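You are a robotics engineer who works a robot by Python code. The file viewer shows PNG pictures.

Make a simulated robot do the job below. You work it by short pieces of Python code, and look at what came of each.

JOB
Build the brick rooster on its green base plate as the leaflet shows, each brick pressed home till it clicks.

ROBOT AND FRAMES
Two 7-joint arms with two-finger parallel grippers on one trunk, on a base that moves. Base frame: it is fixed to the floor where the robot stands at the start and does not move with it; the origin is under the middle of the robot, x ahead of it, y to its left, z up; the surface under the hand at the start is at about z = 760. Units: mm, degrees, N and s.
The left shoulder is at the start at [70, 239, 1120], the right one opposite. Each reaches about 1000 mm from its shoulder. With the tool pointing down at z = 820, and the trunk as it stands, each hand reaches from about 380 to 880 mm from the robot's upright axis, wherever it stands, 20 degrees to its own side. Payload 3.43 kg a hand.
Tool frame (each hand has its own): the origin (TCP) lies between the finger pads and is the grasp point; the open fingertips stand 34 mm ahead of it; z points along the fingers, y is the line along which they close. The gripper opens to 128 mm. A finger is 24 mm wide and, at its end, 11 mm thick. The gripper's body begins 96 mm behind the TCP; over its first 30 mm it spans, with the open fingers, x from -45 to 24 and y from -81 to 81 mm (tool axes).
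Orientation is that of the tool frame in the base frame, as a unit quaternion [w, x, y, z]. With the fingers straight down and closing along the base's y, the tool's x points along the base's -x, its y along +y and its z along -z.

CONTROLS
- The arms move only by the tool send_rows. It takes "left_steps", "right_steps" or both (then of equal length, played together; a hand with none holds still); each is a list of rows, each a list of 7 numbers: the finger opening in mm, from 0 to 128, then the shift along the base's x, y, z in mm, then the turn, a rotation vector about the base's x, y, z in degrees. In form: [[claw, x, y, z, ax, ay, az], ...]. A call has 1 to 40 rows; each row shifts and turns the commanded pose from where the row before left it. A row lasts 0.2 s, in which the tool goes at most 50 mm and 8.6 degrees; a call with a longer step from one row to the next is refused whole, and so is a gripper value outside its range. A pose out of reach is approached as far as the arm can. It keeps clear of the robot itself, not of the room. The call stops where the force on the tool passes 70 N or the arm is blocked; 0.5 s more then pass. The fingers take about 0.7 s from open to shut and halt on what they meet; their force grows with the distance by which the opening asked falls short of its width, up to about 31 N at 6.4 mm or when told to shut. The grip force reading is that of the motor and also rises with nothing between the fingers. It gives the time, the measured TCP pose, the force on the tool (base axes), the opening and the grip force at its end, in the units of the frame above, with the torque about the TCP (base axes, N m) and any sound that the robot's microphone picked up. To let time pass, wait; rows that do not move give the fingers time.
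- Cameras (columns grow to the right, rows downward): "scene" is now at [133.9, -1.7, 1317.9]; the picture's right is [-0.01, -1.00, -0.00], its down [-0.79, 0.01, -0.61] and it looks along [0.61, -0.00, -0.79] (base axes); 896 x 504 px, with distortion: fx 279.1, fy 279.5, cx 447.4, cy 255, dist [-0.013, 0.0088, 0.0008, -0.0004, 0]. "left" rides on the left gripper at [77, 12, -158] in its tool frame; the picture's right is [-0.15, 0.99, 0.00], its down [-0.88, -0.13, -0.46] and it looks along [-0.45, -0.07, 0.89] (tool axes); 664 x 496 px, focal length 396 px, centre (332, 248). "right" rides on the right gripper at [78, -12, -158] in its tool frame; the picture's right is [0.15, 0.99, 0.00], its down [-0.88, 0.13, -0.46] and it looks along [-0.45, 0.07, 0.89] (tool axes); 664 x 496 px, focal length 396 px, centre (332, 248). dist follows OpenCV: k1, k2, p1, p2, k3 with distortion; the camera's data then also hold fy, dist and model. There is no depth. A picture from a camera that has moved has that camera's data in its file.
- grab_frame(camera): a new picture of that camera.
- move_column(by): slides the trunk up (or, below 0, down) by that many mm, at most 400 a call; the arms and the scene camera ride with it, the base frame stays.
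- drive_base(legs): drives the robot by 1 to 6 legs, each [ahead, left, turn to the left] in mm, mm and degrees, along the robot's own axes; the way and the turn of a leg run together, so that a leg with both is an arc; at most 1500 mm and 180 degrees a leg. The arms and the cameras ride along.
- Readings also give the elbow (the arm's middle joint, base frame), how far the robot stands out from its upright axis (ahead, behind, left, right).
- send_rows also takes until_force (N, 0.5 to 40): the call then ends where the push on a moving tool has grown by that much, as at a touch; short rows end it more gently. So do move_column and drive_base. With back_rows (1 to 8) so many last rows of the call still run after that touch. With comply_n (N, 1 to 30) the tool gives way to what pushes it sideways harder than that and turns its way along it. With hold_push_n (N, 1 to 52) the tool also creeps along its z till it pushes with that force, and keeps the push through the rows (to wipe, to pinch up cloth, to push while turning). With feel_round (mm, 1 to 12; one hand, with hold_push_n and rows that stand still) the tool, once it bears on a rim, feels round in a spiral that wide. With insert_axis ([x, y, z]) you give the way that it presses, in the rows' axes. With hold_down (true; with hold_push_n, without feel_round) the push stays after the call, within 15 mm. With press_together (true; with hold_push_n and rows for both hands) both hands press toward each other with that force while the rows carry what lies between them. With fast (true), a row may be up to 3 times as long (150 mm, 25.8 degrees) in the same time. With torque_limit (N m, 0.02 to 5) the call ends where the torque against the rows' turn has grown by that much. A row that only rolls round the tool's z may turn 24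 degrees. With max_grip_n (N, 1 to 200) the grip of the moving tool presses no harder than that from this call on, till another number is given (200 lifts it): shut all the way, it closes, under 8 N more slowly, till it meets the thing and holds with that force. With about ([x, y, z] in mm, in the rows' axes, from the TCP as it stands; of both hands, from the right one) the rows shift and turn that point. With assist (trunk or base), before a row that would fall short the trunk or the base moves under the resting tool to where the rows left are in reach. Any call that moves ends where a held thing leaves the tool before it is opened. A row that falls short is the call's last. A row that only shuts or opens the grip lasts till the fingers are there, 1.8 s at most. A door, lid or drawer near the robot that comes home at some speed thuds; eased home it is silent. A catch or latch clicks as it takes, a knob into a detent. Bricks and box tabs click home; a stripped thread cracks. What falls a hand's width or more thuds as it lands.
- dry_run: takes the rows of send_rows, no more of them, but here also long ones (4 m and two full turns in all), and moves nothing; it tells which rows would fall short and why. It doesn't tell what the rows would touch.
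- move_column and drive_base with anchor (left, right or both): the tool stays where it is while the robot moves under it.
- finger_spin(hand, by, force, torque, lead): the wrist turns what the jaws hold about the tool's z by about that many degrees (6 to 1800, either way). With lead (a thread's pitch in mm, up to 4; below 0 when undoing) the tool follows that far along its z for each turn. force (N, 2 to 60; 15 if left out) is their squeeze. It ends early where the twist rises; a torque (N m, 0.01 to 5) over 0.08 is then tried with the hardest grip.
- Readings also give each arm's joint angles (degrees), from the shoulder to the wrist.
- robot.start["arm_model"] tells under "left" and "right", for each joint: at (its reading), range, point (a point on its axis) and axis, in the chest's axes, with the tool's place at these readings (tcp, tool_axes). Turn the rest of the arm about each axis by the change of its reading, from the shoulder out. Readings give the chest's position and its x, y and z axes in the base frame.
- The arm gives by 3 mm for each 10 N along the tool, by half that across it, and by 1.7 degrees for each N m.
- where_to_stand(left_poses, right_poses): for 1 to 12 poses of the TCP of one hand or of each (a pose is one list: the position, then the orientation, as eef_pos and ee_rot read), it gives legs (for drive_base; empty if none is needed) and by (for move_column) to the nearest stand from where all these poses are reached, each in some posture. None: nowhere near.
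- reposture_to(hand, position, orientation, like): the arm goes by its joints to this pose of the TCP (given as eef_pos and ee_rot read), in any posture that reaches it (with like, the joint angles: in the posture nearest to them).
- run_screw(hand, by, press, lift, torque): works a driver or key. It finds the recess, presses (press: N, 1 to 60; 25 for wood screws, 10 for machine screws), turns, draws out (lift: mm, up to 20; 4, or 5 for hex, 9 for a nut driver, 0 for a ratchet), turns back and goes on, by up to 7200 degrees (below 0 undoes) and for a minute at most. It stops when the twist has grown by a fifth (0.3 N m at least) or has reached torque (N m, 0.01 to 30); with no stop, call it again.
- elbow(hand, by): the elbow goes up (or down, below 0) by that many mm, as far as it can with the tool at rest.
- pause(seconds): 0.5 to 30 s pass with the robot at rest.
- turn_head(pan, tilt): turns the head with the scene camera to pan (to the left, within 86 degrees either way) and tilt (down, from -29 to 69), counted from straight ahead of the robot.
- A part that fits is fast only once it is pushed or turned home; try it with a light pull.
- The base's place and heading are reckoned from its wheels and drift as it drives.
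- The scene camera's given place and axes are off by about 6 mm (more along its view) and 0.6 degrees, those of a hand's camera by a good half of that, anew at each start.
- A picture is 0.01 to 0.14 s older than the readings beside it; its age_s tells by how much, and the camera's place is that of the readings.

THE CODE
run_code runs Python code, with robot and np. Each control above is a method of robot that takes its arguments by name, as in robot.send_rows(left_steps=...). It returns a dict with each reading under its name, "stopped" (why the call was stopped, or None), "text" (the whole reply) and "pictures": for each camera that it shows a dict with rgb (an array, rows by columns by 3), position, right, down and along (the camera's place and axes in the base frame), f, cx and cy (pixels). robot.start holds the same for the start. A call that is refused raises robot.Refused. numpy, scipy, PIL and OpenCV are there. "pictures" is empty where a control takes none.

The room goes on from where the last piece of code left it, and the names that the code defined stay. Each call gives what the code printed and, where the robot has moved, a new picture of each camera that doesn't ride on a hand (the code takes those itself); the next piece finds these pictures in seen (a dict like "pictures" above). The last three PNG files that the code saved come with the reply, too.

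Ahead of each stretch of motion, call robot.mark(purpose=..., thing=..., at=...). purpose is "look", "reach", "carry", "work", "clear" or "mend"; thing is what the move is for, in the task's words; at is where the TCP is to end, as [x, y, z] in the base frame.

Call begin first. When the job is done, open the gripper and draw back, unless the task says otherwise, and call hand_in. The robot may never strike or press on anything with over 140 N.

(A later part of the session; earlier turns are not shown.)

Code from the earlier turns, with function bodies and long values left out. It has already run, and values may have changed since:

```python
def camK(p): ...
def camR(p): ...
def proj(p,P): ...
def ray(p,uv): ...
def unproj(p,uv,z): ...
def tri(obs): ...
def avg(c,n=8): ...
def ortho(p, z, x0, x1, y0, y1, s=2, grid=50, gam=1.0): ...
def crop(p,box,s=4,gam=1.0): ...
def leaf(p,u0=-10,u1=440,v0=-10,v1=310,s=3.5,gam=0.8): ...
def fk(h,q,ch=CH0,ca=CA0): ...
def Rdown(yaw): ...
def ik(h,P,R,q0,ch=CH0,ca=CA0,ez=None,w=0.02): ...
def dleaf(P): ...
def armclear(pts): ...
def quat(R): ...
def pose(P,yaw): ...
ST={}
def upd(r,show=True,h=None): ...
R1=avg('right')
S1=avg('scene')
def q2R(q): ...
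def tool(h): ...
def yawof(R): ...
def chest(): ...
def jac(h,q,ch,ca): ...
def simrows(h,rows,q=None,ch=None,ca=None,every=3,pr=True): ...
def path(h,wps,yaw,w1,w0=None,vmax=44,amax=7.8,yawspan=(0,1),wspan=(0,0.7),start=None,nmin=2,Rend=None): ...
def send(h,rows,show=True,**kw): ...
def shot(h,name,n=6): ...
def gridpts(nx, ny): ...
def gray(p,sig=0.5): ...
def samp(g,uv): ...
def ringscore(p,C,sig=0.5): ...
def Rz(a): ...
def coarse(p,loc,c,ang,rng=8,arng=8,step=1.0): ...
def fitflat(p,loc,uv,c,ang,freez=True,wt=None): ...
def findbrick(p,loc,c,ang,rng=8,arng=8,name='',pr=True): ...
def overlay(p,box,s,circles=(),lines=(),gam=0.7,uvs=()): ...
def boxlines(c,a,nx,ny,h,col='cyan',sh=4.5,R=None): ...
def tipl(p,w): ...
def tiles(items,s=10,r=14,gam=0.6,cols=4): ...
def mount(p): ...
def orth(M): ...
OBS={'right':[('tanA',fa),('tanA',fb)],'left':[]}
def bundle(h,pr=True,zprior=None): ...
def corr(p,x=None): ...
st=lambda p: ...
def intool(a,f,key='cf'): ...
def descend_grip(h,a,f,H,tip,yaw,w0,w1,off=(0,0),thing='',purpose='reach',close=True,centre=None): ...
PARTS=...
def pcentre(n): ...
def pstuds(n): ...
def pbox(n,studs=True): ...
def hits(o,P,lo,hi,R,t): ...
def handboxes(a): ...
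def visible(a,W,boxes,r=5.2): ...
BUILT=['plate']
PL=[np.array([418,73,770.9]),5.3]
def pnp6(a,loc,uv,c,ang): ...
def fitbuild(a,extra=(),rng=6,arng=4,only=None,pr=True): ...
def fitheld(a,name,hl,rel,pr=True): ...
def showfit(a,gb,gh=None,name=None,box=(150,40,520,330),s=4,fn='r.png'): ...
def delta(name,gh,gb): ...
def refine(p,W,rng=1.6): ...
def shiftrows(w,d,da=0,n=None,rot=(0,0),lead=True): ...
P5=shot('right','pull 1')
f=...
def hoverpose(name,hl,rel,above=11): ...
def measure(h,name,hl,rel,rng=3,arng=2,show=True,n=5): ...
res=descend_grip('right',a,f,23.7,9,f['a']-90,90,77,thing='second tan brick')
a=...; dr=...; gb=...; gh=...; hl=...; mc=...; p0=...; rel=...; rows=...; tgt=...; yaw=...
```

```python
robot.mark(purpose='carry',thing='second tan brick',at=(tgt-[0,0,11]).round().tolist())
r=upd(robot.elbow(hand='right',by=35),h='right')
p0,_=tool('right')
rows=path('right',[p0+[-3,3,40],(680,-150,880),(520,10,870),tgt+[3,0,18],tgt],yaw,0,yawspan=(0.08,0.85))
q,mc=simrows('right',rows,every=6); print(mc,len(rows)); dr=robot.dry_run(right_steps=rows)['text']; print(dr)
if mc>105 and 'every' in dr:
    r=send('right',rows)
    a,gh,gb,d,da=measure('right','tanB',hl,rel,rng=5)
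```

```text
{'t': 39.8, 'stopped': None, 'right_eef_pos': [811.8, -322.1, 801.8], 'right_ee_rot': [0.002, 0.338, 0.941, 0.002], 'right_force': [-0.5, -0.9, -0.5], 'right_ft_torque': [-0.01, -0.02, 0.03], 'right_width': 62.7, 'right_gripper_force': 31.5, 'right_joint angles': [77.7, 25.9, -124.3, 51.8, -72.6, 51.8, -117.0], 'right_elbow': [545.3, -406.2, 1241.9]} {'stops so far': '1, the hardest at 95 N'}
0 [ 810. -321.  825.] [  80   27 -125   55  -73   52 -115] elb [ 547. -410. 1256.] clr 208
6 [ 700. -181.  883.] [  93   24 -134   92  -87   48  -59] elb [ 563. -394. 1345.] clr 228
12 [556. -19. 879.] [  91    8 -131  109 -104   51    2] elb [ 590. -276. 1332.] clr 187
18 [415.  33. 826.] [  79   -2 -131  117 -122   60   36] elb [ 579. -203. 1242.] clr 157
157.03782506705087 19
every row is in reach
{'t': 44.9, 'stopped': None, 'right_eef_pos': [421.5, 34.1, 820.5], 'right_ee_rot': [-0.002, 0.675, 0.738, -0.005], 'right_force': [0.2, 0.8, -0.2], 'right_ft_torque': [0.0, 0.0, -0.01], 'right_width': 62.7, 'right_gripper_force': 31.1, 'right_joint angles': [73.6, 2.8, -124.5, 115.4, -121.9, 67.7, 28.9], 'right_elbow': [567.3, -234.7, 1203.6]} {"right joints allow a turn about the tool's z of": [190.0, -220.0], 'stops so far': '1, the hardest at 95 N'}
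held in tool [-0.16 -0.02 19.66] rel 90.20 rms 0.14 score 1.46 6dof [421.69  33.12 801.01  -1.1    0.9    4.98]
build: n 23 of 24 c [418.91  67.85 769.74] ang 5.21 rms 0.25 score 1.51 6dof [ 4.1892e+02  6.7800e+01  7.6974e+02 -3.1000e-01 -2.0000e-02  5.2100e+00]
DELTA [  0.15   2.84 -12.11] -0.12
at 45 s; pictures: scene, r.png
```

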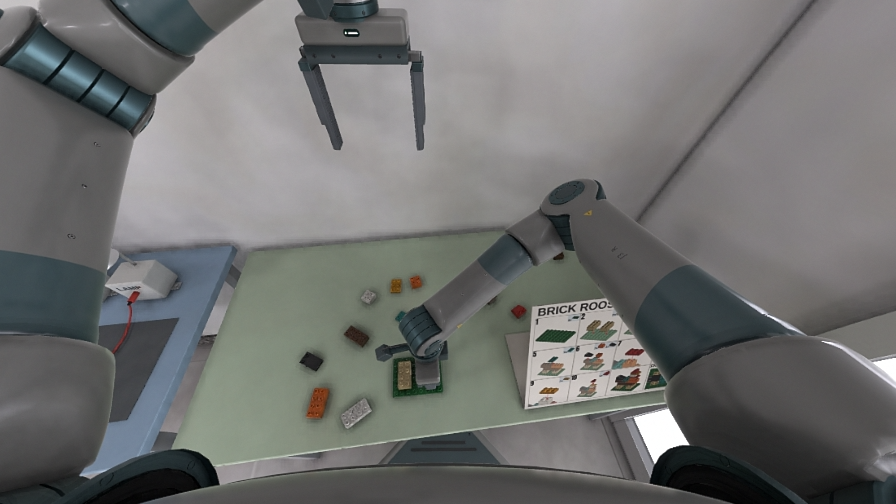

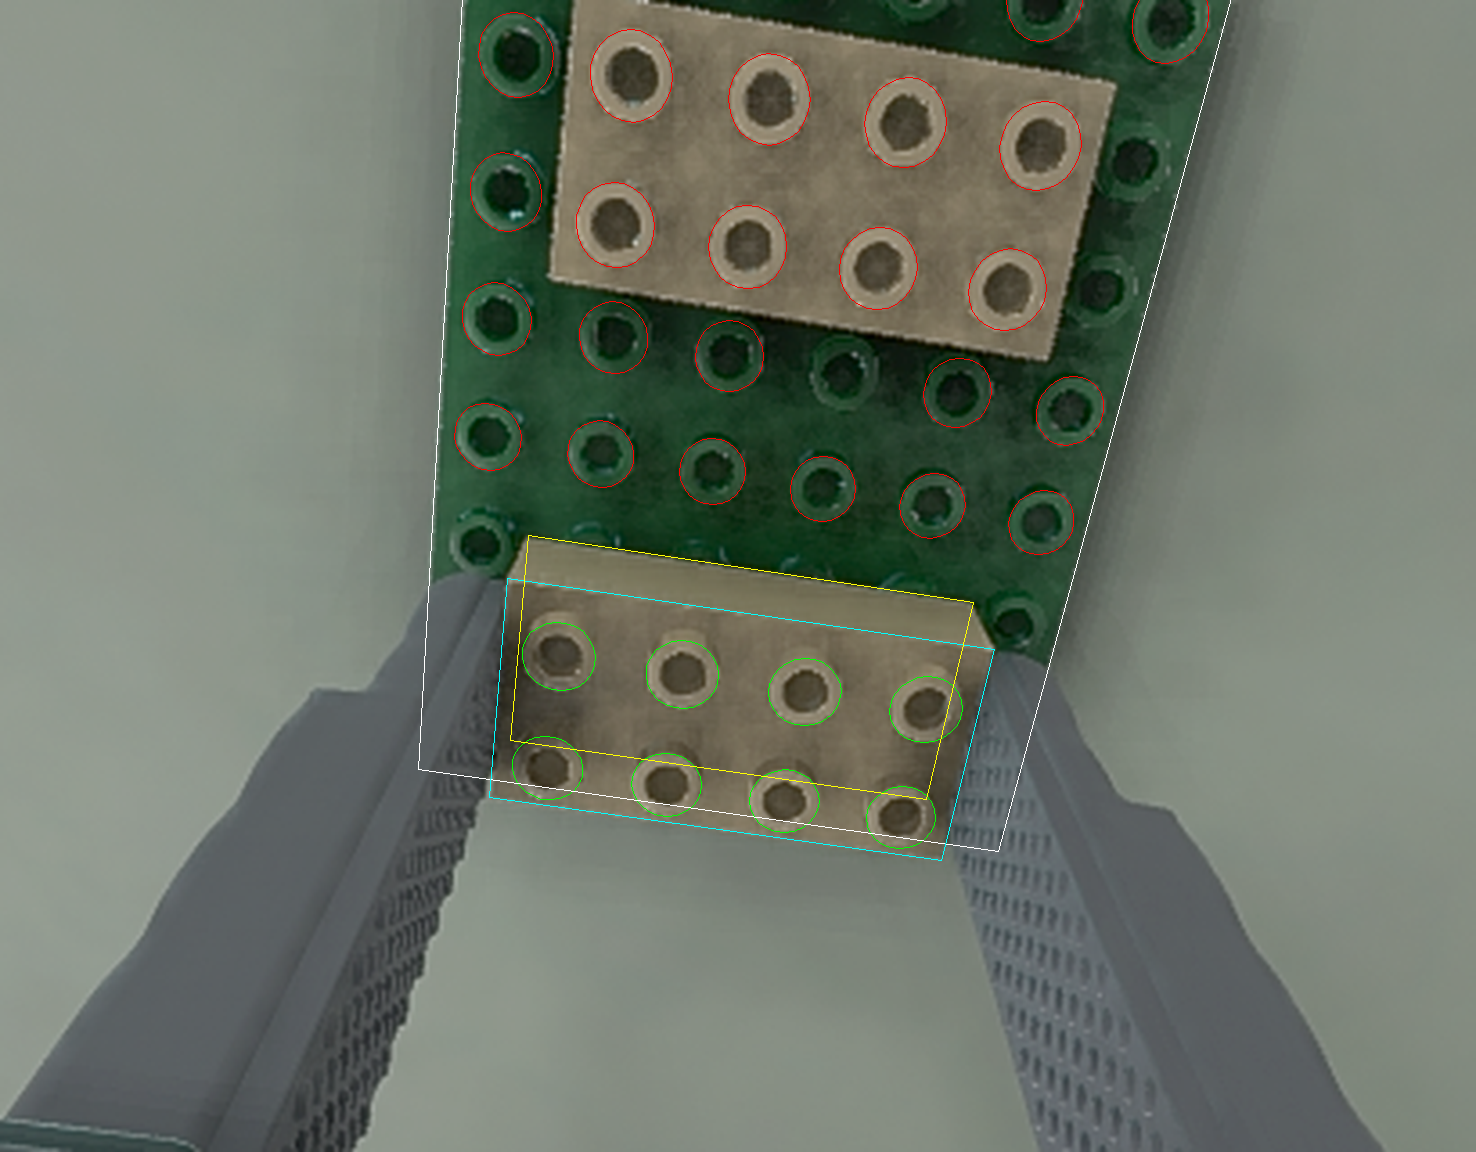

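```python
def tiltfix(a):
    z=a['Rt'][:,2]; v=np.degrees(np.cross(z,[0,0,-1.])); return v[:2]
def seat(h,name,hl,rel,m,tol=0.7,force=32,press=True,thing=None,lev=True):
    a,gh,gb,d,da=m
    if np.linalg.norm(d[:2])>1.2 or abs(da)>0.8:
        v=tiltfix(a) if lev else np.zeros(2)
        if np.linalg.norm(v)<0.3: v=np.zeros(2)
        arm=gh['cf']-[0,0,PARTS[name][5]+4.5]-a['tcp']
        dd=d-np.cross(np.radians([v[0],v[1],da]),arm); dd[2]=min(0,d[2]+7)
        r=send(h,shiftrows(0,dd,da,rot=v,n=2),show=False)
        a,gh,gb,d,da=measure(h,name,hl,rel,rng=3,arng=0,show=False)
        if np.linalg.norm(d[:2])>2.5: print('too far off'); return a,gh,gb,d,da
    n=int(np.ceil((-d[2]+1)/1.6))
    r=send(h,[[0,d[0],d[1],-0.8,0,0,da]]+[[0,0,0,-1.6,0,0,0]]*n,until_force=5)
    m=measure(h,name,hl,rel,rng=2,arng=0); a,gh,gb,d,da=m
    if press and np.linalg.norm(d[:2])<tol and abs(da)<1 and d[2]>-5.5:
        robot.mark(purpose='work',thing='press the %s home'%(thing or name),at=(a['tcp']+[0,0,d[2]]).round().tolist())
        r=send(h,[[0,0,0,0,0,0,0]]*7,hold_push_n=force)
        print('HEARD',r.get('heard'))
        m=measure(h,name,hl,rel,rng=2,arng=0)
    return m
m=seat('right','tanB',hl,rel,(a,gh,gb,d,da),thing='second tan brick')
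```

```text
held in tool [-1.300e-01 -1.000e-02  1.955e+01] rel 89.94 rms 0.09 score 1.48 6dof [ 4.2161e+02  3.6140e+01  7.9678e+02 -7.7000e-01  2.1000e-01  4.5300e+00]
build: n 24 of 25 c [418.39  67.77 770.39] ang 5.18 rms 0.21 score 1.51 6dof [ 4.1840e+02  6.7740e+01  7.7044e+02 -1.9000e-01 -3.0000e-02  5.1700e+00]
DELTA [-0.31 -0.27 -7.27] 0.55
{'t': 47.4, 'stopped': "stopped in row 6 (right hand): the force on the tool changed by as much as was asked; the commanded pose now lies on the row's line, as far along as the tool got", 'right_eef_pos': [421.5, 35.3, 811.7], 'right_ee_rot': [0.001, 0.674, 0.739, 0.002], 'right_force': [-1.0, 0.1, -1.1], 'right_ft_torque': [0.01, 0.06, 0.01], 'right_width': 62.7, 'right_gripper_force': 31.2, 'right_joint angles': [72.5, 2.6, -124.9, 114.4, -123.5, 67.7, 29.1], 'right_elbow': [563.4, -231.2, 1196.3]} {"right joints allow a turn about the tool's z of": [200.0, -220.0], 'stops so far': '1, the hardest at 95 N', 'stopped in row 6 (right hand)': "the force on the tool changed by as much as was asked; the commanded pose now lies on the row's line, as far along as the tool got"}
held in tool [-1.400e-01 -1.000e-02  1.958e+01] rel 89.93 rms 0.09 score 1.49 6dof [ 4.2123e+02  3.5470e+01  7.9174e+02 -7.2000e-01  1.8000e-01  5.0500e+00]
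build: n 23 of 25 c [418.24  67.7  769.96] ang 5.29 rms 0.19 score 1.53 6dof [ 4.1824e+02  6.7690e+01  7.6997e+02 -6.0000e-02 -1.0000e-02  5.2900e+00]
DELTA [-0.03  0.34 -2.66] 0.15
{'t': 49.0, 'stopped': None, 'right_eef_pos': [422.0, 36.0, 808.2], 'right_ee_rot': [0.001, 0.674, 0.739, 0.002], 'right_force': [-0.4, -4.1, 31.3], 'right_ft_torque': [-0.13, 0.06, -0.03], 'right_width': 62.7, 'right_gripper_force': 31.0, 'right_joint angles': [72.0, 2.5, -124.9, 113.5, -123.5, 67.5, 28.4], 'right_elbow': [562.8, -233.1, 1191.9]} {'left_mean force': [0.11, 0.12, -0.02], 'right_mean force': [-0.24, -2.57, 21.48], "right joints allow a turn about the tool's z of": [200.0, -220.0], 'heard': 'click', 'stops so far': '1, the hardest at 95 N'}
HEARD click
held in tool [-0.14 -0.03 19.44] rel 89.87 rms 0.09 score 1.47 6dof [ 4.2182e+02  3.5940e+01  7.8878e+02 -7.1000e-01  2.9000e-01  4.9600e+00]
build: n 21 of 21 c [418.88  68.1  770.23] ang 5.23 rms 0.17 score 1.52 6dof [ 4.1888e+02  6.8090e+01  7.7024e+02 -5.0000e-02 -3.0000e-02  5.2300e+00]
DELTA [-0.    0.27  0.6 ] 0.14
at 49 s; pictures: scene, r.png
```

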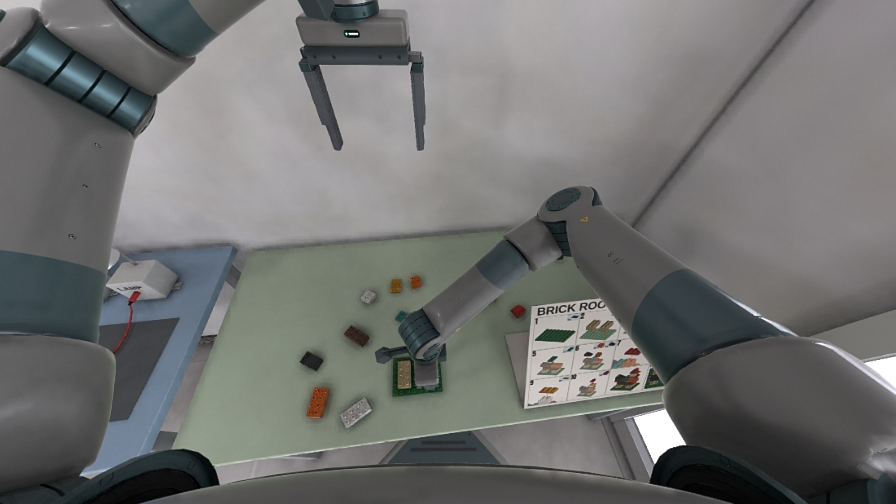

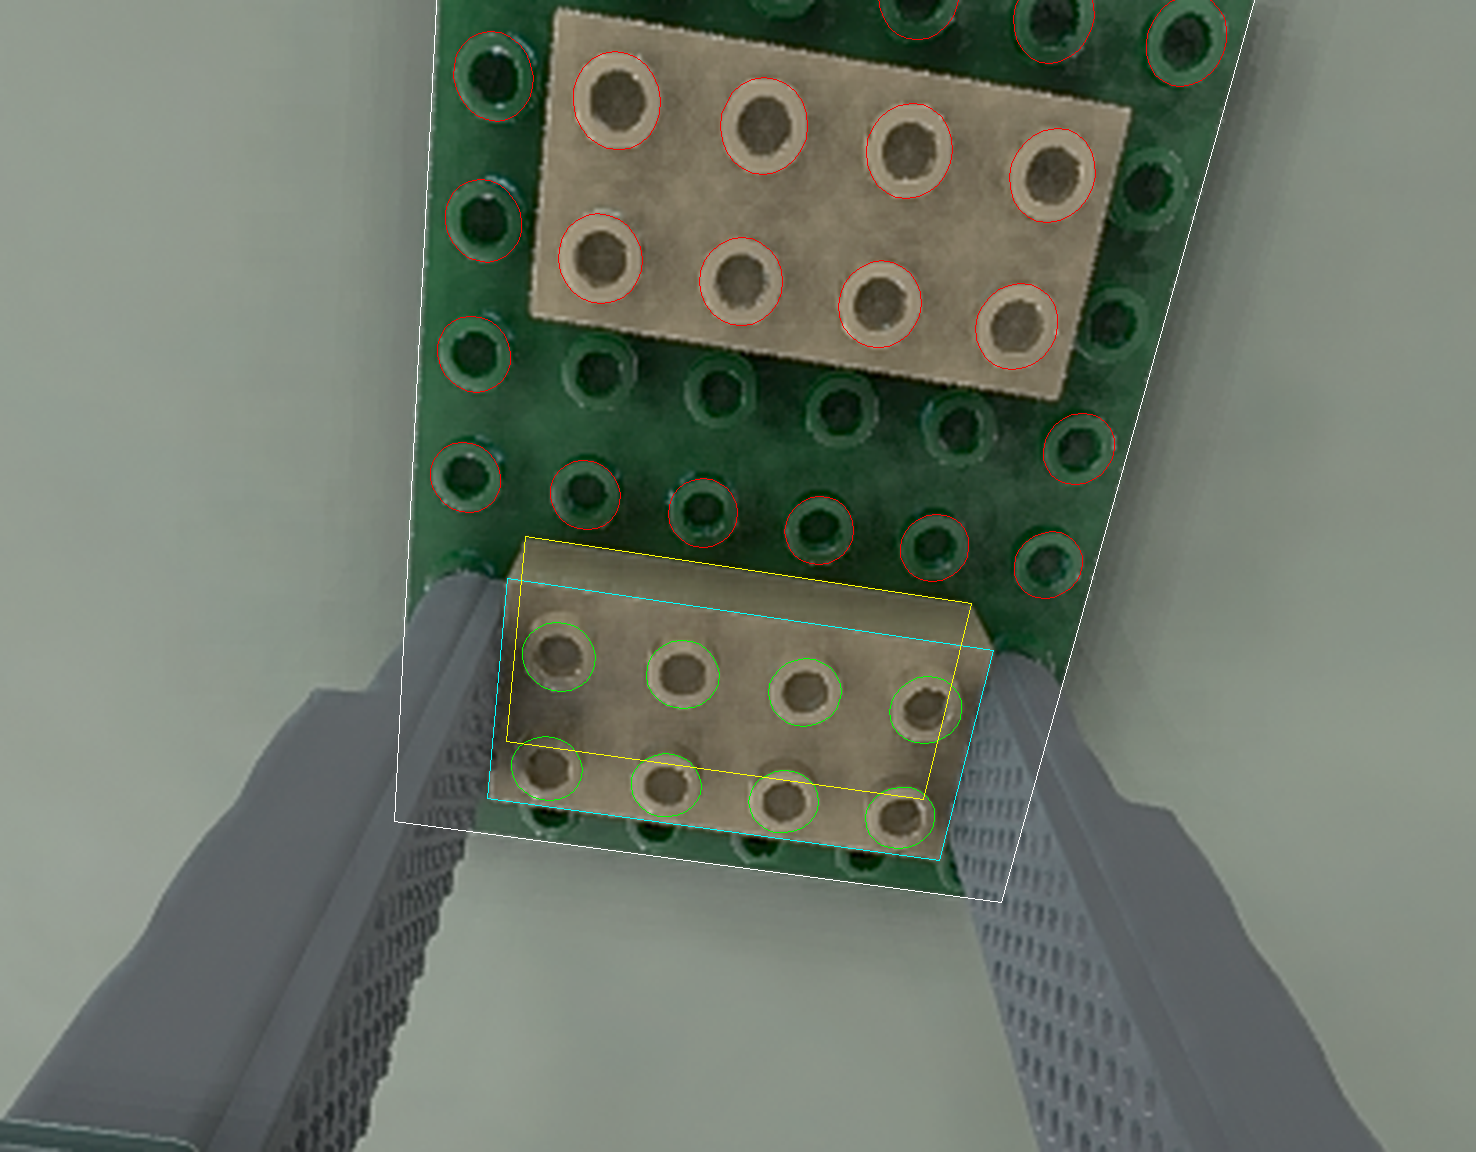

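```python
def pull_release(h,name,hl,rel,m,wopen,thing):
    a0,gh0,gb0,d0,_=m; z0=a0['tcp'][2]
    F=ST[h+'_force'][2]; up=F*0.355+2.0
    robot.mark(purpose='work',thing='light pull on the '+thing,at=(a0['tcp']+[0,0,2]).round().tolist())
    r=send(h,[[0,0,0,up*k,0,0,0] for k in (0.42,0.38,0.2)]+[[0,0,0,0,0,0,0]],show=False)
    print('pull force',r[h+'_force'],r.get('heard'),r['stopped'])
    a,gh,gb,d,da=measure(h,name,hl,rel,rng=2,arng=0,show=False)
    rise=a['tcp'][2]-z0; print('rise %.2f'%rise,'gap change %.2f'%(d0[2]-d[2]))
    if abs(d0[2]-d[2])>0.8: print('CAME LOOSE?'); return False
    BUILT.append(name)
    robot.mark(purpose='clear',thing=thing,at=(a0['tcp']+[0,0,45]).round().tolist())
    r=send(h,[[0,0,0,-max(rise,0)-0.3,0,0,0],[0,0,0,0,0,0,0],[wopen,0,0,0,0,0,0]],show=False)
    print('released',r[h+'_force'],r[h+'_width'],r.get('heard'),r['stopped'])
    a=corr(shot(h,name+' released',4)); gb=fitbuild(a,rng=2,arng=0); PL[:]=[gb['cf'],gb['a']]
    return True
def safe(h,rows,extra=(),lim=100):
    q,mc=simrows(h,list(rows)+list(extra),pr=False); rr=list(rows)+list(extra)
    dr=robot.dry_run(**{h+'_steps':rr[:40]})['text']; print('clear %.0f'%mc,'n',len(rows),'q end',np.round(q),dr)
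    return mc>lim and 'every' in dr
def showpick(a,f,nx,ny,hh,h,fn='r.png'):
    overlay(a,(130,40,540,330),3.5,circles=[(f['loc']@Rz(f['a']).T+f['cf'],'lime')],lines=boxlines(f['cf'],f['a'],nx,ny,hh)+tipl(a,ST[h+'_width']+1.4)).save(fn)
if pull_release('right','tanB',hl,rel,m,76,'second tan brick'):
    p0,_=tool('right')
    rows=path('right',[p0+[3,-1,42],(540,-25,875),(660,-115,866),(668.7,-121.5,846)],-138.2,60,76,yawspan=(0.1,0.9),wspan=(0.2,0.8))
    if safe('right',rows,[[60,0,0,-45,0,0,0]]):
        robot.mark(purpose='reach',thing='long brown brick',at=[669,-121,801])
        r=send('right',rows)
        a=corr(shot('right','b6 hover'))
        f=findbrick(a,gridpts(6,2),(668.7,-121.5,783),41.8,name='b6'); print(intool(a,f)); showpick(a,f,6,2,19.2,'right')
```

```text
pull force [-1.0, -0.6, 0.5] None None
held in tool [-0.11 -0.03 19.26] rel 89.89 rms 0.11 score 1.48 6dof [ 4.2091e+02  3.6110e+01  7.9145e+02 -8.1000e-01  4.4000e-01  4.8700e+00]
build: n 20 of 21 c [418.02  68.21 772.73] ang 5.17 rms 0.19 score 1.52 6dof [ 4.1803e+02  6.8180e+01  7.7279e+02 -2.0000e-01 -6.0000e-02  5.1700e+00]
DELTA [0.02 0.22 0.45] 0.13
rise 2.46 gap change 0.15
released [0.9, 0.0, 0.5] 76.6 None None
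build: n 26 of 29 c [419.23  67.24 769.58] ang 5.07 rms 0.13 score 1.51 6dof [ 4.1925e+02  6.7240e+01  7.6956e+02  3.0000e-02 -1.1000e-01  5.0800e+00]
clear 134 n 12 q end [  74.   24. -115.   88. -106.   59.   30.] every row is in reach
{'t': 54.8, 'stopped': None, 'right_eef_pos': [667.4, -119.0, 847.1], 'right_ee_rot': [0.001, 0.934, 0.358, 0.001], 'right_force': [-0.4, -0.9, -1.0], 'right_ft_torque': [0.0, -0.02, 0.01], 'right_width': 59.7, 'right_gripper_force': 0.1, 'right_joint angles': [78.1, 25.1, -113.7, 93.4, -104.6, 62.4, 32.2], 'right_elbow': [549.2, -395.1, 1247.4]} {"right joints allow a turn about the tool's z of": [150.0, -200.0], 'stops so far': '1, the hardest at 95 N'}
b6 score 1.26 min 1.16 free z [ 668.67 -121.72  783.56] ang 41.51 rms 0.08 | fixed z [ 668.56 -121.87  783.  ] ang 41.50 rms 0.11
(array([-0.34,  2.57, 63.51]), -0.51)
at 55 s; pictures: scene, r.png
```

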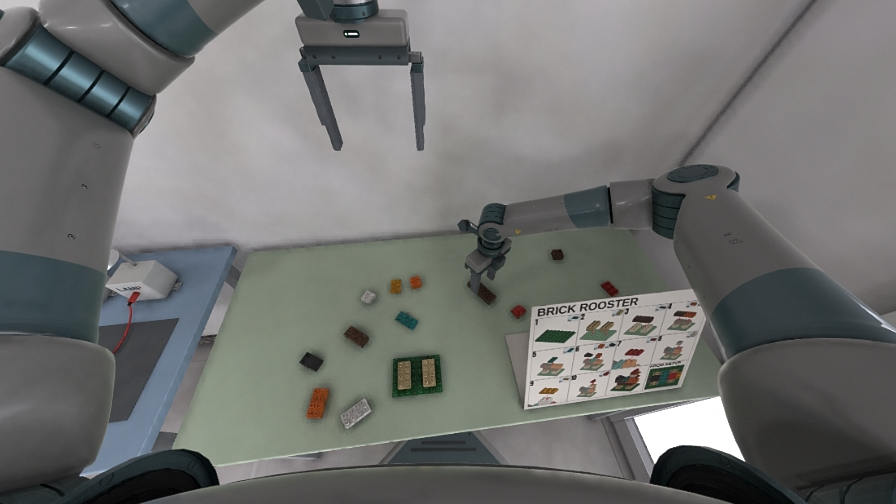

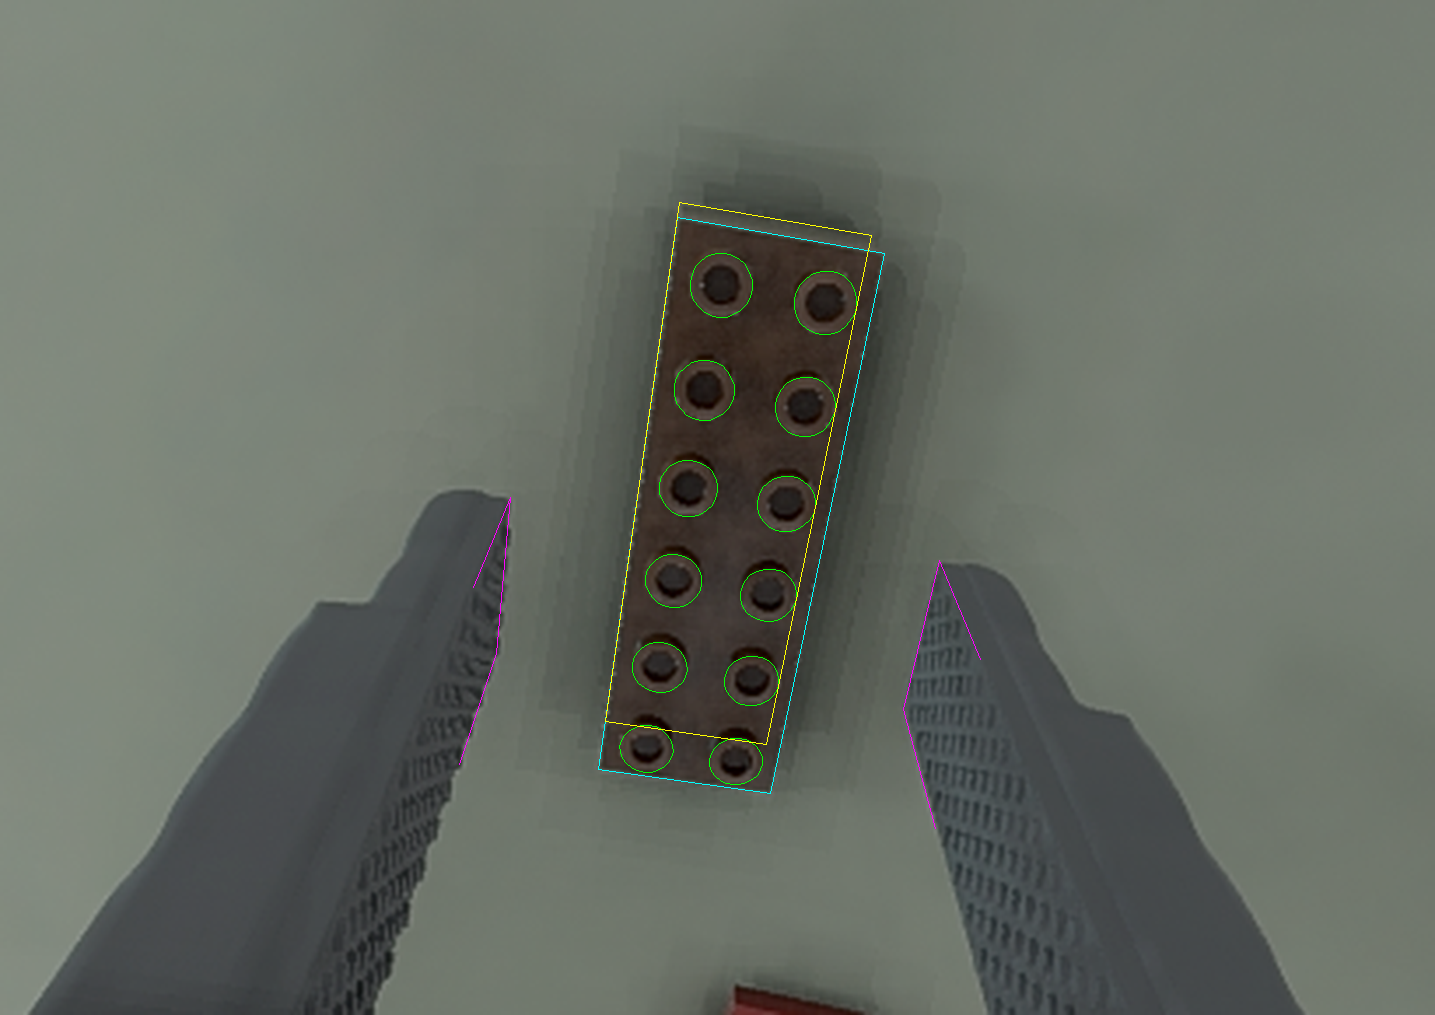

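```python
def carry(h,name,hl,rel,mids,thing,yawspan=(0.08,0.85),lift=42,above=11,lim=100):
    tgt,yaw=hoverpose(name,hl,rel,above); p0,_=tool(h)
    first=np.array(mids[0],float) if mids else tgt
    u=(first-p0)[:2]; u=u/np.linalg.norm(u)
    last=np.array(mids[-1],float) if mids else p0
    v=(last-tgt)[:2]; v=v/np.linalg.norm(v)
    rows=path(h,[p0+[3*u[0],3*u[1],lift]]+list(mids)+[tgt+[4*v[0],4*v[1],20],tgt],yaw,0,yawspan=yawspan)
    if not safe(h,rows,[[0,0,0,-22,0,0,0]],lim): return None
    robot.mark(purpose='carry',thing=thing,at=(tgt-[0,0,above]).round().tolist())
    r=send(h,rows)
    if r['stopped']: return None
    return measure(h,name,hl,rel,rng=5)
res=descend_grip('right',a,f,23.7,6,f['a']-180,60,46,thing='long brown brick')
if res:
    b,g=res; hl,e=intool(b,g); rel=90+e
    m=carry('right','b6',hl,rel,[(560,-25,885),(470,45,878)],'long brown brick')
```

```text
{'t': 57.2, 'stopped': None, 'right_eef_pos': [670.1, -121.9, 800.2], 'right_ee_rot': [0.001, 0.935, 0.354, 0.0], 'right_force': [0.8, 0.1, 0.3], 'right_ft_torque': [0.01, -0.02, 0.03], 'right_width': 45.9, 'right_gripper_force': 0.0, 'right_joint angles': [73.7, 23.5, -114.2, 87.6, -106.1, 59.6, 30.2], 'right_elbow': [544.6, -385.9, 1216.5]} {"right joints allow a turn about the tool's z of": [150.0, -200.0], 'stops so far': '1, the hardest at 95 N'}
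before closing score 1.30 min 1.15 free z [ 668.93 -122.19  783.3 ] ang 41.51 rms 0.11 | fixed z [ 669.   -122.11  783.56] ang 41.51 rms 0.12
(array([ 0.19, -0.62, 16.95]), -0.01)
{'t': 57.8, 'stopped': None, 'right_eef_pos': [670.2, -121.9, 800.0], 'right_ee_rot': [0.0, 0.935, 0.354, 0.0], 'right_force': [0.5, -0.4, -0.5], 'right_ft_torque': [0.04, 0.01, 0.04], 'right_width': 30.5, 'right_gripper_force': 30.9, 'right_joint angles': [73.7, 23.5, -114.2, 87.5, -106.0, 59.6, 30.1], 'right_elbow': [544.1, -383.7, 1214.8]} {'left_mean force': [-0.11, 0.01, -0.35], 'right_mean force': [-0.06, -0.04, 0.18], "right joints allow a turn about the tool's z of": [150.0, -200.0], 'stops so far': '1, the hardest at 95 N'}
gripped score 1.26 min 0.93 free z [ 669.34 -122.48  783.32] ang 41.52 rms 0.10 | fixed z [ 669.34 -122.49  783.3 ] ang 41.52 rms 0.10
(array([ 0.23, -0.07, 16.67]), 0.01)
clear 134 n 13 q end [  71.   -0. -123.  112. -122.   69.   29.] every row is in reach
{'t': 61.4, 'stopped': None, 'right_eef_pos': [419.4, 66.7, 835.9], 'right_ee_rot': [-0.002, 0.675, 0.738, -0.001], 'right_force': [0.6, -0.3, -0.7], 'right_ft_torque': [0.03, 0.03, -0.02], 'right_width': 30.5, 'right_gripper_force': 30.8, 'right_joint angles': [73.3, -0.6, -121.5, 113.5, -119.5, 70.0, 28.9], 'right_elbow': [566.0, -206.9, 1201.0]} {"right joints allow a turn about the tool's z of": [180.0, -220.0], 'stops so far': '1, the hardest at 95 N'}
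held in tool [ 0.17 -0.16 16.85] rel 89.89 rms 0.11 score 1.49 6dof [ 4.1837e+02  6.6630e+01  8.1801e+02 -3.4000e-01  6.0000e-02  5.0400e+00]
build: n 10 of 11 c [418.72  68.18 770.5 ] ang 5.19 rms 0.18 score 1.46 6dof [ 4.1875e+02  6.8160e+01  7.7082e+02 -3.9000e-01 -1.9000e-01  5.2200e+00]
DELTA [ 0.39  1.41 -9.48] 0.13
at 61 s; pictures: scene, r.png
```

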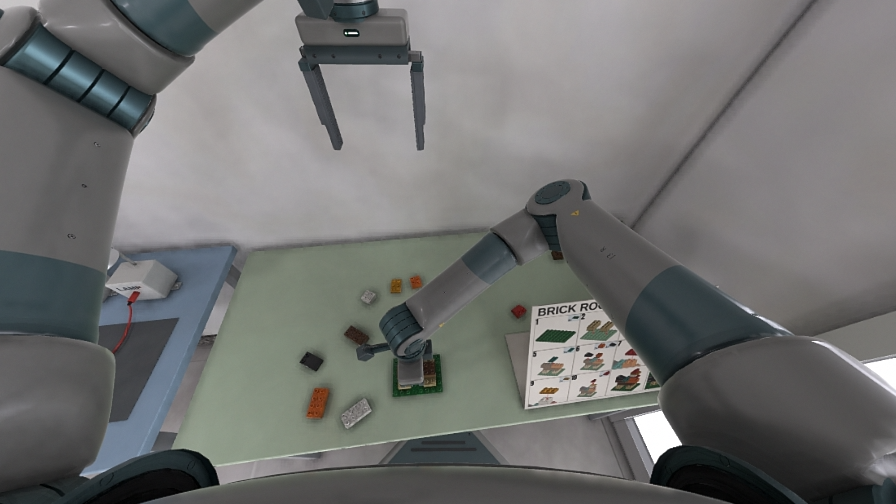

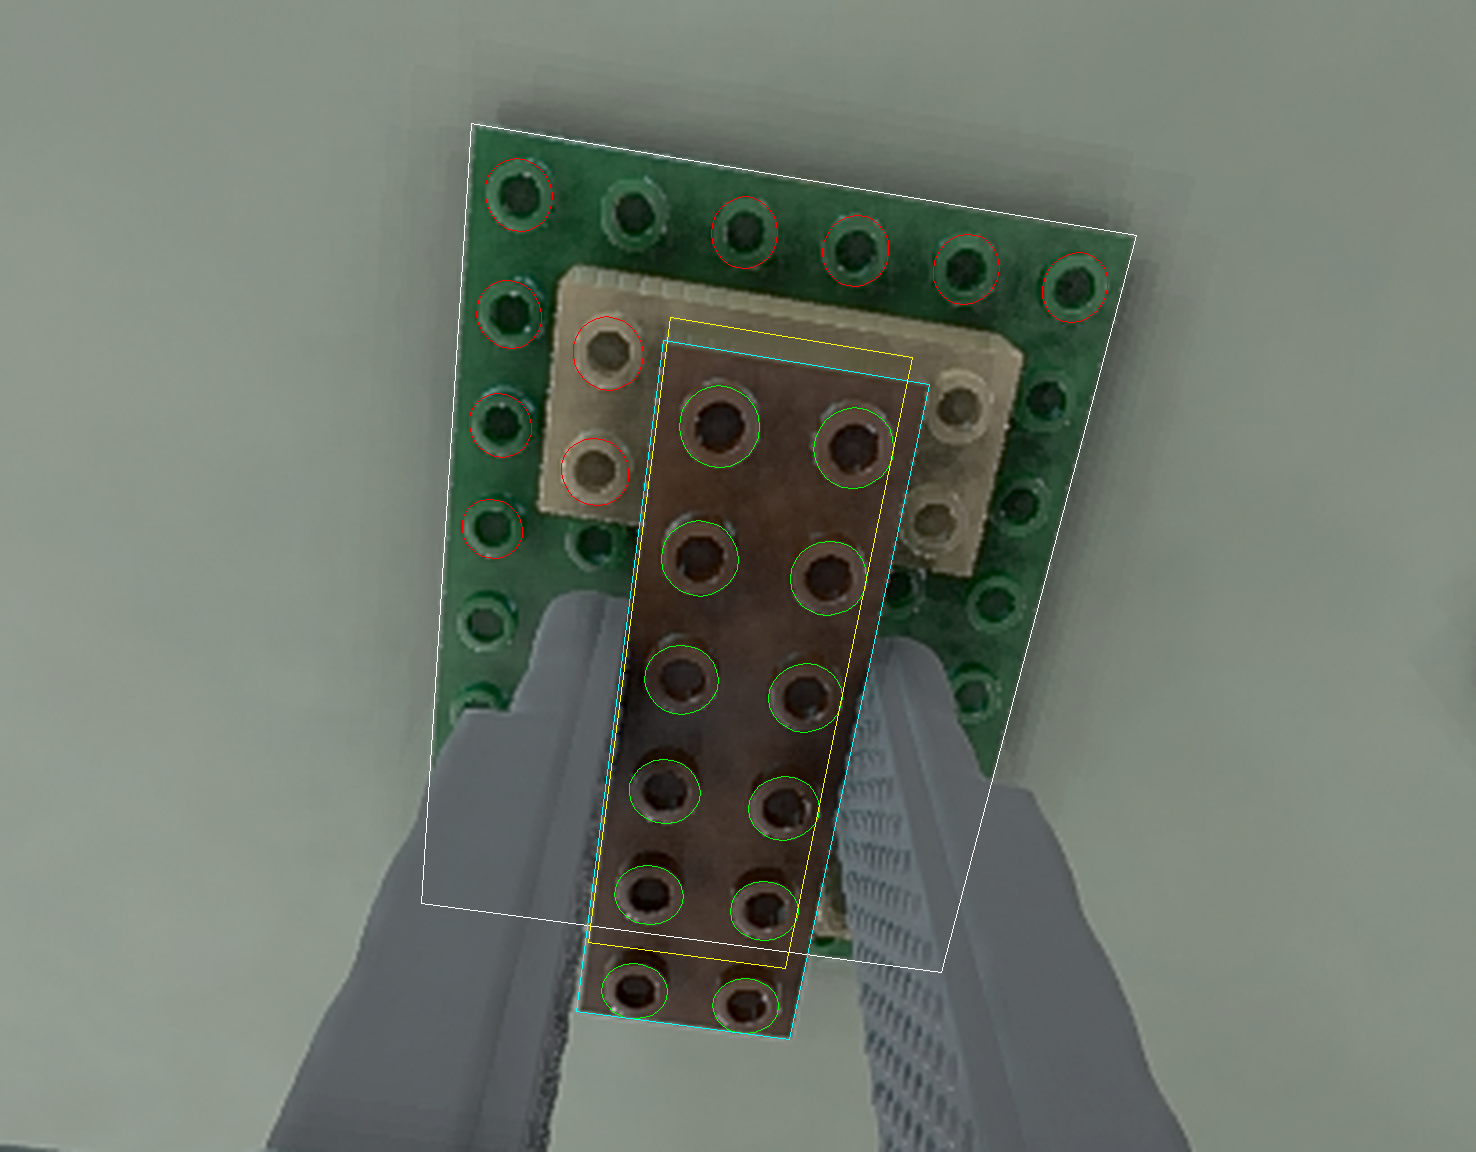

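```python
visible.__defaults__=(4.2,)
def pbox(n,studs=True):
    c,nc,r,nr,z,hh=PARTS[n]; m=pcentre(n)
    return np.array([m[0]-nr*8,m[1]-nc*8,z-4.5]),np.array([m[0]+nr*8,m[1]+nc*8,z+hh-3.5])
def seat(h,name,hl,rel,m,tol=0.7,force=32,press=True,thing=None,lev=True,pre=1.8):
    a,gh,gb,d,da=m
    v=tiltfix(a) if lev else np.zeros(2)
    if np.linalg.norm(v)<0.45: v=np.zeros(2)
    if np.linalg.norm(d[:2])>pre or abs(da)>1.0 or v.any():
        arm=gh['cf']-[0,0,PARTS[name][5]+4.5]-a['tcp']
        dd=d-np.cross(np.radians([v[0],v[1],da]),arm); dd[2]=min(0,d[2]+7)
        r=send(h,shiftrows(0,dd,da,rot=v,n=2),show=False)
        a,gh,gb,d,da=measure(h,name,hl,rel,rng=3,arng=0,show=False)
        if np.linalg.norm(d[:2])>2.5: print('too far off'); return a,gh,gb,d,da
    n=int(np.ceil((-d[2]+1)/1.6))
    r=send(h,[[0,d[0],d[1],-0.8,0,0,da]]+[[0,0,0,-1.6,0,0,0]]*n,until_force=5,show=False); print('touch',r[h+'_eef_pos'],r[h+'_force'],r.get('heard'),(r['stopped'] or '')[:40])
    m=measure(h,name,hl,rel,rng=2,arng=0); a,gh,gb,d,da=m
    if press and np.linalg.norm(d[:2])<tol and abs(da)<1 and d[2]>-5.5: m=presshome(h,name,hl,rel,m,force,thing)
    return m
def presshome(h,name,hl,rel,m,force=32,thing=None):
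    a,gh,gb,d,da=m
    robot.mark(purpose='work',thing='press the %s home'%(thing or name),at=(a['tcp']+[0,0,d[2]]).round().tolist())
    r=send(h,[[0,0,0,0,0,0,0]]*7,hold_push_n=force,show=False)
    print('PRESSED',r[h+'_eef_pos'],r[h+'_force'],r[h+'_ft_torque'],'HEARD',r.get('heard'),r['stopped']); ST['clicked']='click' in str(r.get('heard'))
    return measure(h,name,hl,rel,rng=2,arng=0)
ST['clicked']=False
m=measure('right','b6',hl,rel,show=False)
m=seat('right','b6',hl,rel,m,thing='long brown brick')
```

```text
held in tool [ 0.17 -0.16 16.84] rel 89.89 rms 0.11 score 1.49 6dof [ 4.1837e+02  6.6630e+01  8.1800e+02 -3.5000e-01  6.0000e-02  5.0400e+00]
build: n 15 of 16 c [418.73  68.19 770.5 ] ang 5.20 rms 0.18 score 1.45 6dof [ 4.1874e+02  6.8160e+01  7.7076e+02 -4.0000e-01  2.0000e-02  5.1900e+00]
DELTA [ 0.4   1.42 -9.48] 0.14
touch [419.7, 67.7, 828.1] [0.7, -0.2, -1.1] None stopped in row 8 (right hand): the force
held in tool [ 0.2  -0.17 16.77] rel 89.90 rms 0.12 score 1.53 6dof [ 4.1839e+02  6.7360e+01  8.1117e+02 -3.9000e-01  4.0000e-02  5.0400e+00]
build: n 16 of 16 c [418.45  67.6  770.35] ang 5.25 rms 0.19 score 1.47 6dof [ 4.1846e+02  6.7570e+01  7.7055e+02 -3.2000e-01 -1.0000e-02  5.2600e+00]
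DELTA [ 0.11  0.08 -2.85] 0.18
PRESSED [419.3, 67.6, 824.4] [-0.5, -4.3, 32.2] [-0.11, 0.06, -0.07] HEARD click None
held in tool [ 0.26 -0.18 16.61] rel 89.88 rms 0.12 score 1.47 6dof [ 4.1854e+02  6.7500e+01  8.0765e+02 -2.7000e-01  6.0000e-02  5.0000e+00]
build: n 13 of 16 c [418.62  67.65 770.05] ang 5.11 rms 0.16 score 1.46 6dof [ 4.1864e+02  6.7630e+01  7.7012e+02 -2.0000e-01 -1.6000e-01  5.1400e+00]
DELTA [0.11 0.05 0.51] 0.09
at 65 s; pictures: scene, r.png
```

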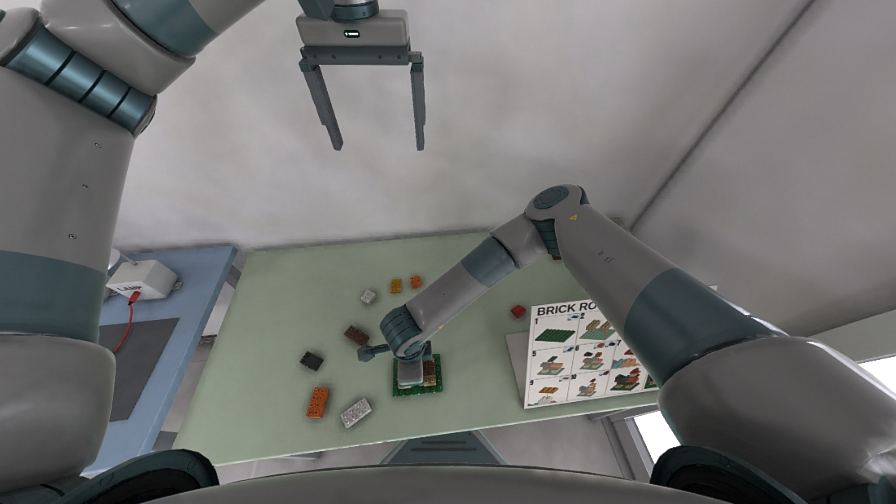

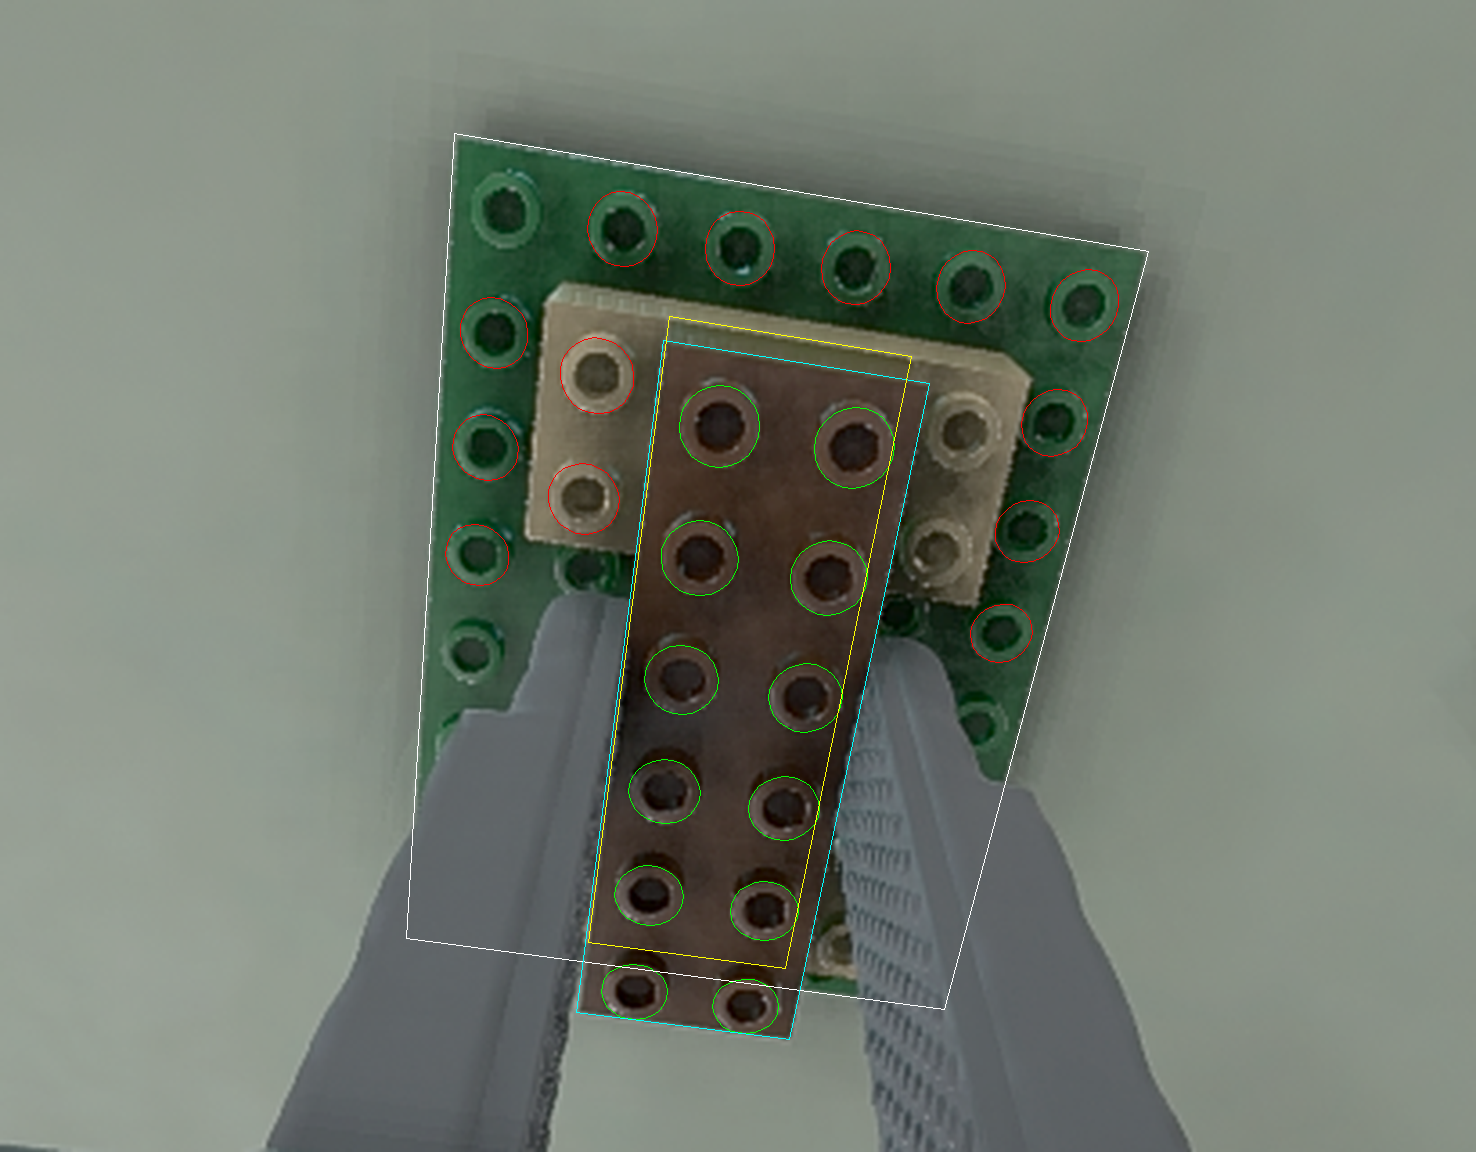

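```python
ok=pull_release('right','b6',hl,rel,m,46,'long brown brick')
c1=corr(R1)
frp=findbrick(c1,gridpts(3,2)[:4],(675,-540,771),26,name='redp'); frs=findbrick(c1,np.array([[-8,-8,0],[-8,8,0.]]),(598,-230,783.5),33,name='reds')
print(unproj(S1,[(356,335),(317,402),(311,359),(406,319),(415,281),(395,285),(368,295)],780).round())
def both(rl,rr,**kw):
    n=max(len(rl),len(rr)); pad=lambda r:r+[[r[-1][0],0,0,0,0,0,0]]*(n-len(r))
    return upd(robot.send_rows(left_steps=pad(rl),right_steps=pad(rr),**kw))
p0,_=tool('right')
rr=path('right',[p0+[3,-1,42],(560,-30,895),(675,-200,900),(690,-400,890),(frp['c'][0],frp['c'][1],846)],frp['a']-180,60,46,yawspan=(0.1,0.9),wspan=(0.2,0.8))
rl=path('left',[(580,215,1080),(530,246,900),(525,248,850)],57,62,128,vmax=36)
s1=safe('right',rr,[[60,0,0,-50,0,0,0]]); s2=safe('left',rl,[[60,0,0,-50,0,0,0]])
simrows('right',rr,every=4)
if ok and s1 and s2:
    robot.mark(purpose='reach',thing='brown 2x4 brick (left hand); red plate (right hand)',at=[525,248,800])
    r=both(rl,rr)
    LB=shot('left','b4 hover',8); RP=shot('right','redp hover')
    crop(LB,(130,40,540,330),3.5,0.7).save('l.png'); crop(RP,(0,0,664,496),2,0.7).save('r.png')
```

```text
pull force [0.1, 0.0, -1.1] None None
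held in tool [ 0.2  -0.17 16.66] rel 89.88 rms 0.12 score 1.52 6dof [ 4.1863e+02  6.6680e+01  8.0994e+02 -4.2000e-01  4.0000e-01  5.0100e+00]
build: n 16 of 16 c [418.63  66.95 772.52] ang 5.21 rms 0.22 score 1.48 6dof [ 4.1863e+02  6.6920e+01  7.7283e+02 -5.0000e-01  1.0000e-01  5.2000e+00]
DELTA [0.04 0.12 0.57] 0.16
rise 2.45 gap change -0.07
released [-0.3, 0.6, 0.5] 46.7 None None
build: n 26 of 29 c [418.72  67.   771.01] ang 5.08 rms 0.15 score 1.46 6dof [ 4.1878e+02  6.7000e+01  7.7098e+02  3.0000e-02 -1.2000e-01  5.1200e+00]
redp score 0.94 min 1.04 free z [ 678.95 -538.69  772.86] ang 27.57 rms 0.05 | fixed z [ 679.55 -539.39  771.  ] ang 27.57 rms 0.06
reds score 1.17 min 1.18 free z [ 599.36 -228.38  783.5 ] ang 35.00 rms 0.07 | fixed z [ 599.36 -228.38  783.5 ] ang 35.00 rms 0.07
[[526. 253. 780.]
 [358. 316. 780.]
 [461. 361. 780.]
 [574. 117. 780.]
 [703.  99. 780.]
 [689. 161. 780.]
 [654. 241. 780.]]
clear 100 n 24 q end [  73.   55. -115.   69.  -85.   49.  -13.] every row is in reach
clear 424 n 16 q end [  48.   49.  -88.  117. -129.   77.  -52.] every row is in reach
0 [418.  68. 844.] [  74    0 -121  114 -119   71   29] elb [ 569. -207. 1207.] clr 156
4 [500.  17. 891.] [  81   10 -117  115 -111   69   24] elb [ 581. -283. 1260.] clr 179
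8 [609. -84. 900.] [  84   24 -116  107 -105   65   15] elb [ 562. -384. 1287.] clr 184
12 [ 673. -204.  902.] [  85   36 -116   99  -99   62   10] elb [ 524. -464. 1298.] clr 207
16 [ 685. -340.  897.] [  85   48 -116   95  -96   60    7] elb [ 467. -537. 1303.] clr 192
20 [ 682. -475.  876.] [  82   57 -116   84  -91   57    1] elb [ 417. -580. 1295.] clr 162
23 [ 674. -541.  849.] [  79   59 -116   75  -87   54  -10] elb [ 401. -589. 1280.] clr 134
{'t': 73.3, 'stopped': None, 'left_eef_pos': [525.4, 245.6, 852.7], 'left_ee_rot': [0.002, -0.477, 0.879, 0.0], 'left_force': [-0.6, -0.3, 0.2], 'left_ft_torque': [0.02, 0.01, -0.02], 'left_width': 62.1, 'left_gripper_force': 0.0, 'left_joint angles': [64.0, 50.4, -101.9, 121.4, -122.6, 73.0, -45.1], 'left_elbow': [424.3, 549.4, 1209.2], 'right_eef_pos': [679.3, -538.4, 845.2], 'right_ee_rot': [0.001, 0.971, 0.241, 0.001], 'right_force': [0.6, 0.6, 0.6], 'right_ft_torque': [-0.01, 0.0, -0.02], 'right_width': 59.5, 'right_gripper_force': 0.0, 'right_joint angles': [78.5, 58.3, -115.1, 75.4, -87.2, 54.4, -10.3], 'right_elbow': [406.2, -589.2, 1280.0]} {"left joints allow a turn about the tool's z of": [140.0, -250.0], "right joints allow a turn about the tool's z of": [180.0, -160.0], 'stops so far': '1, the hardest at 95 N'}
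at 73 s; pictures: scene, l.png, r.png
```

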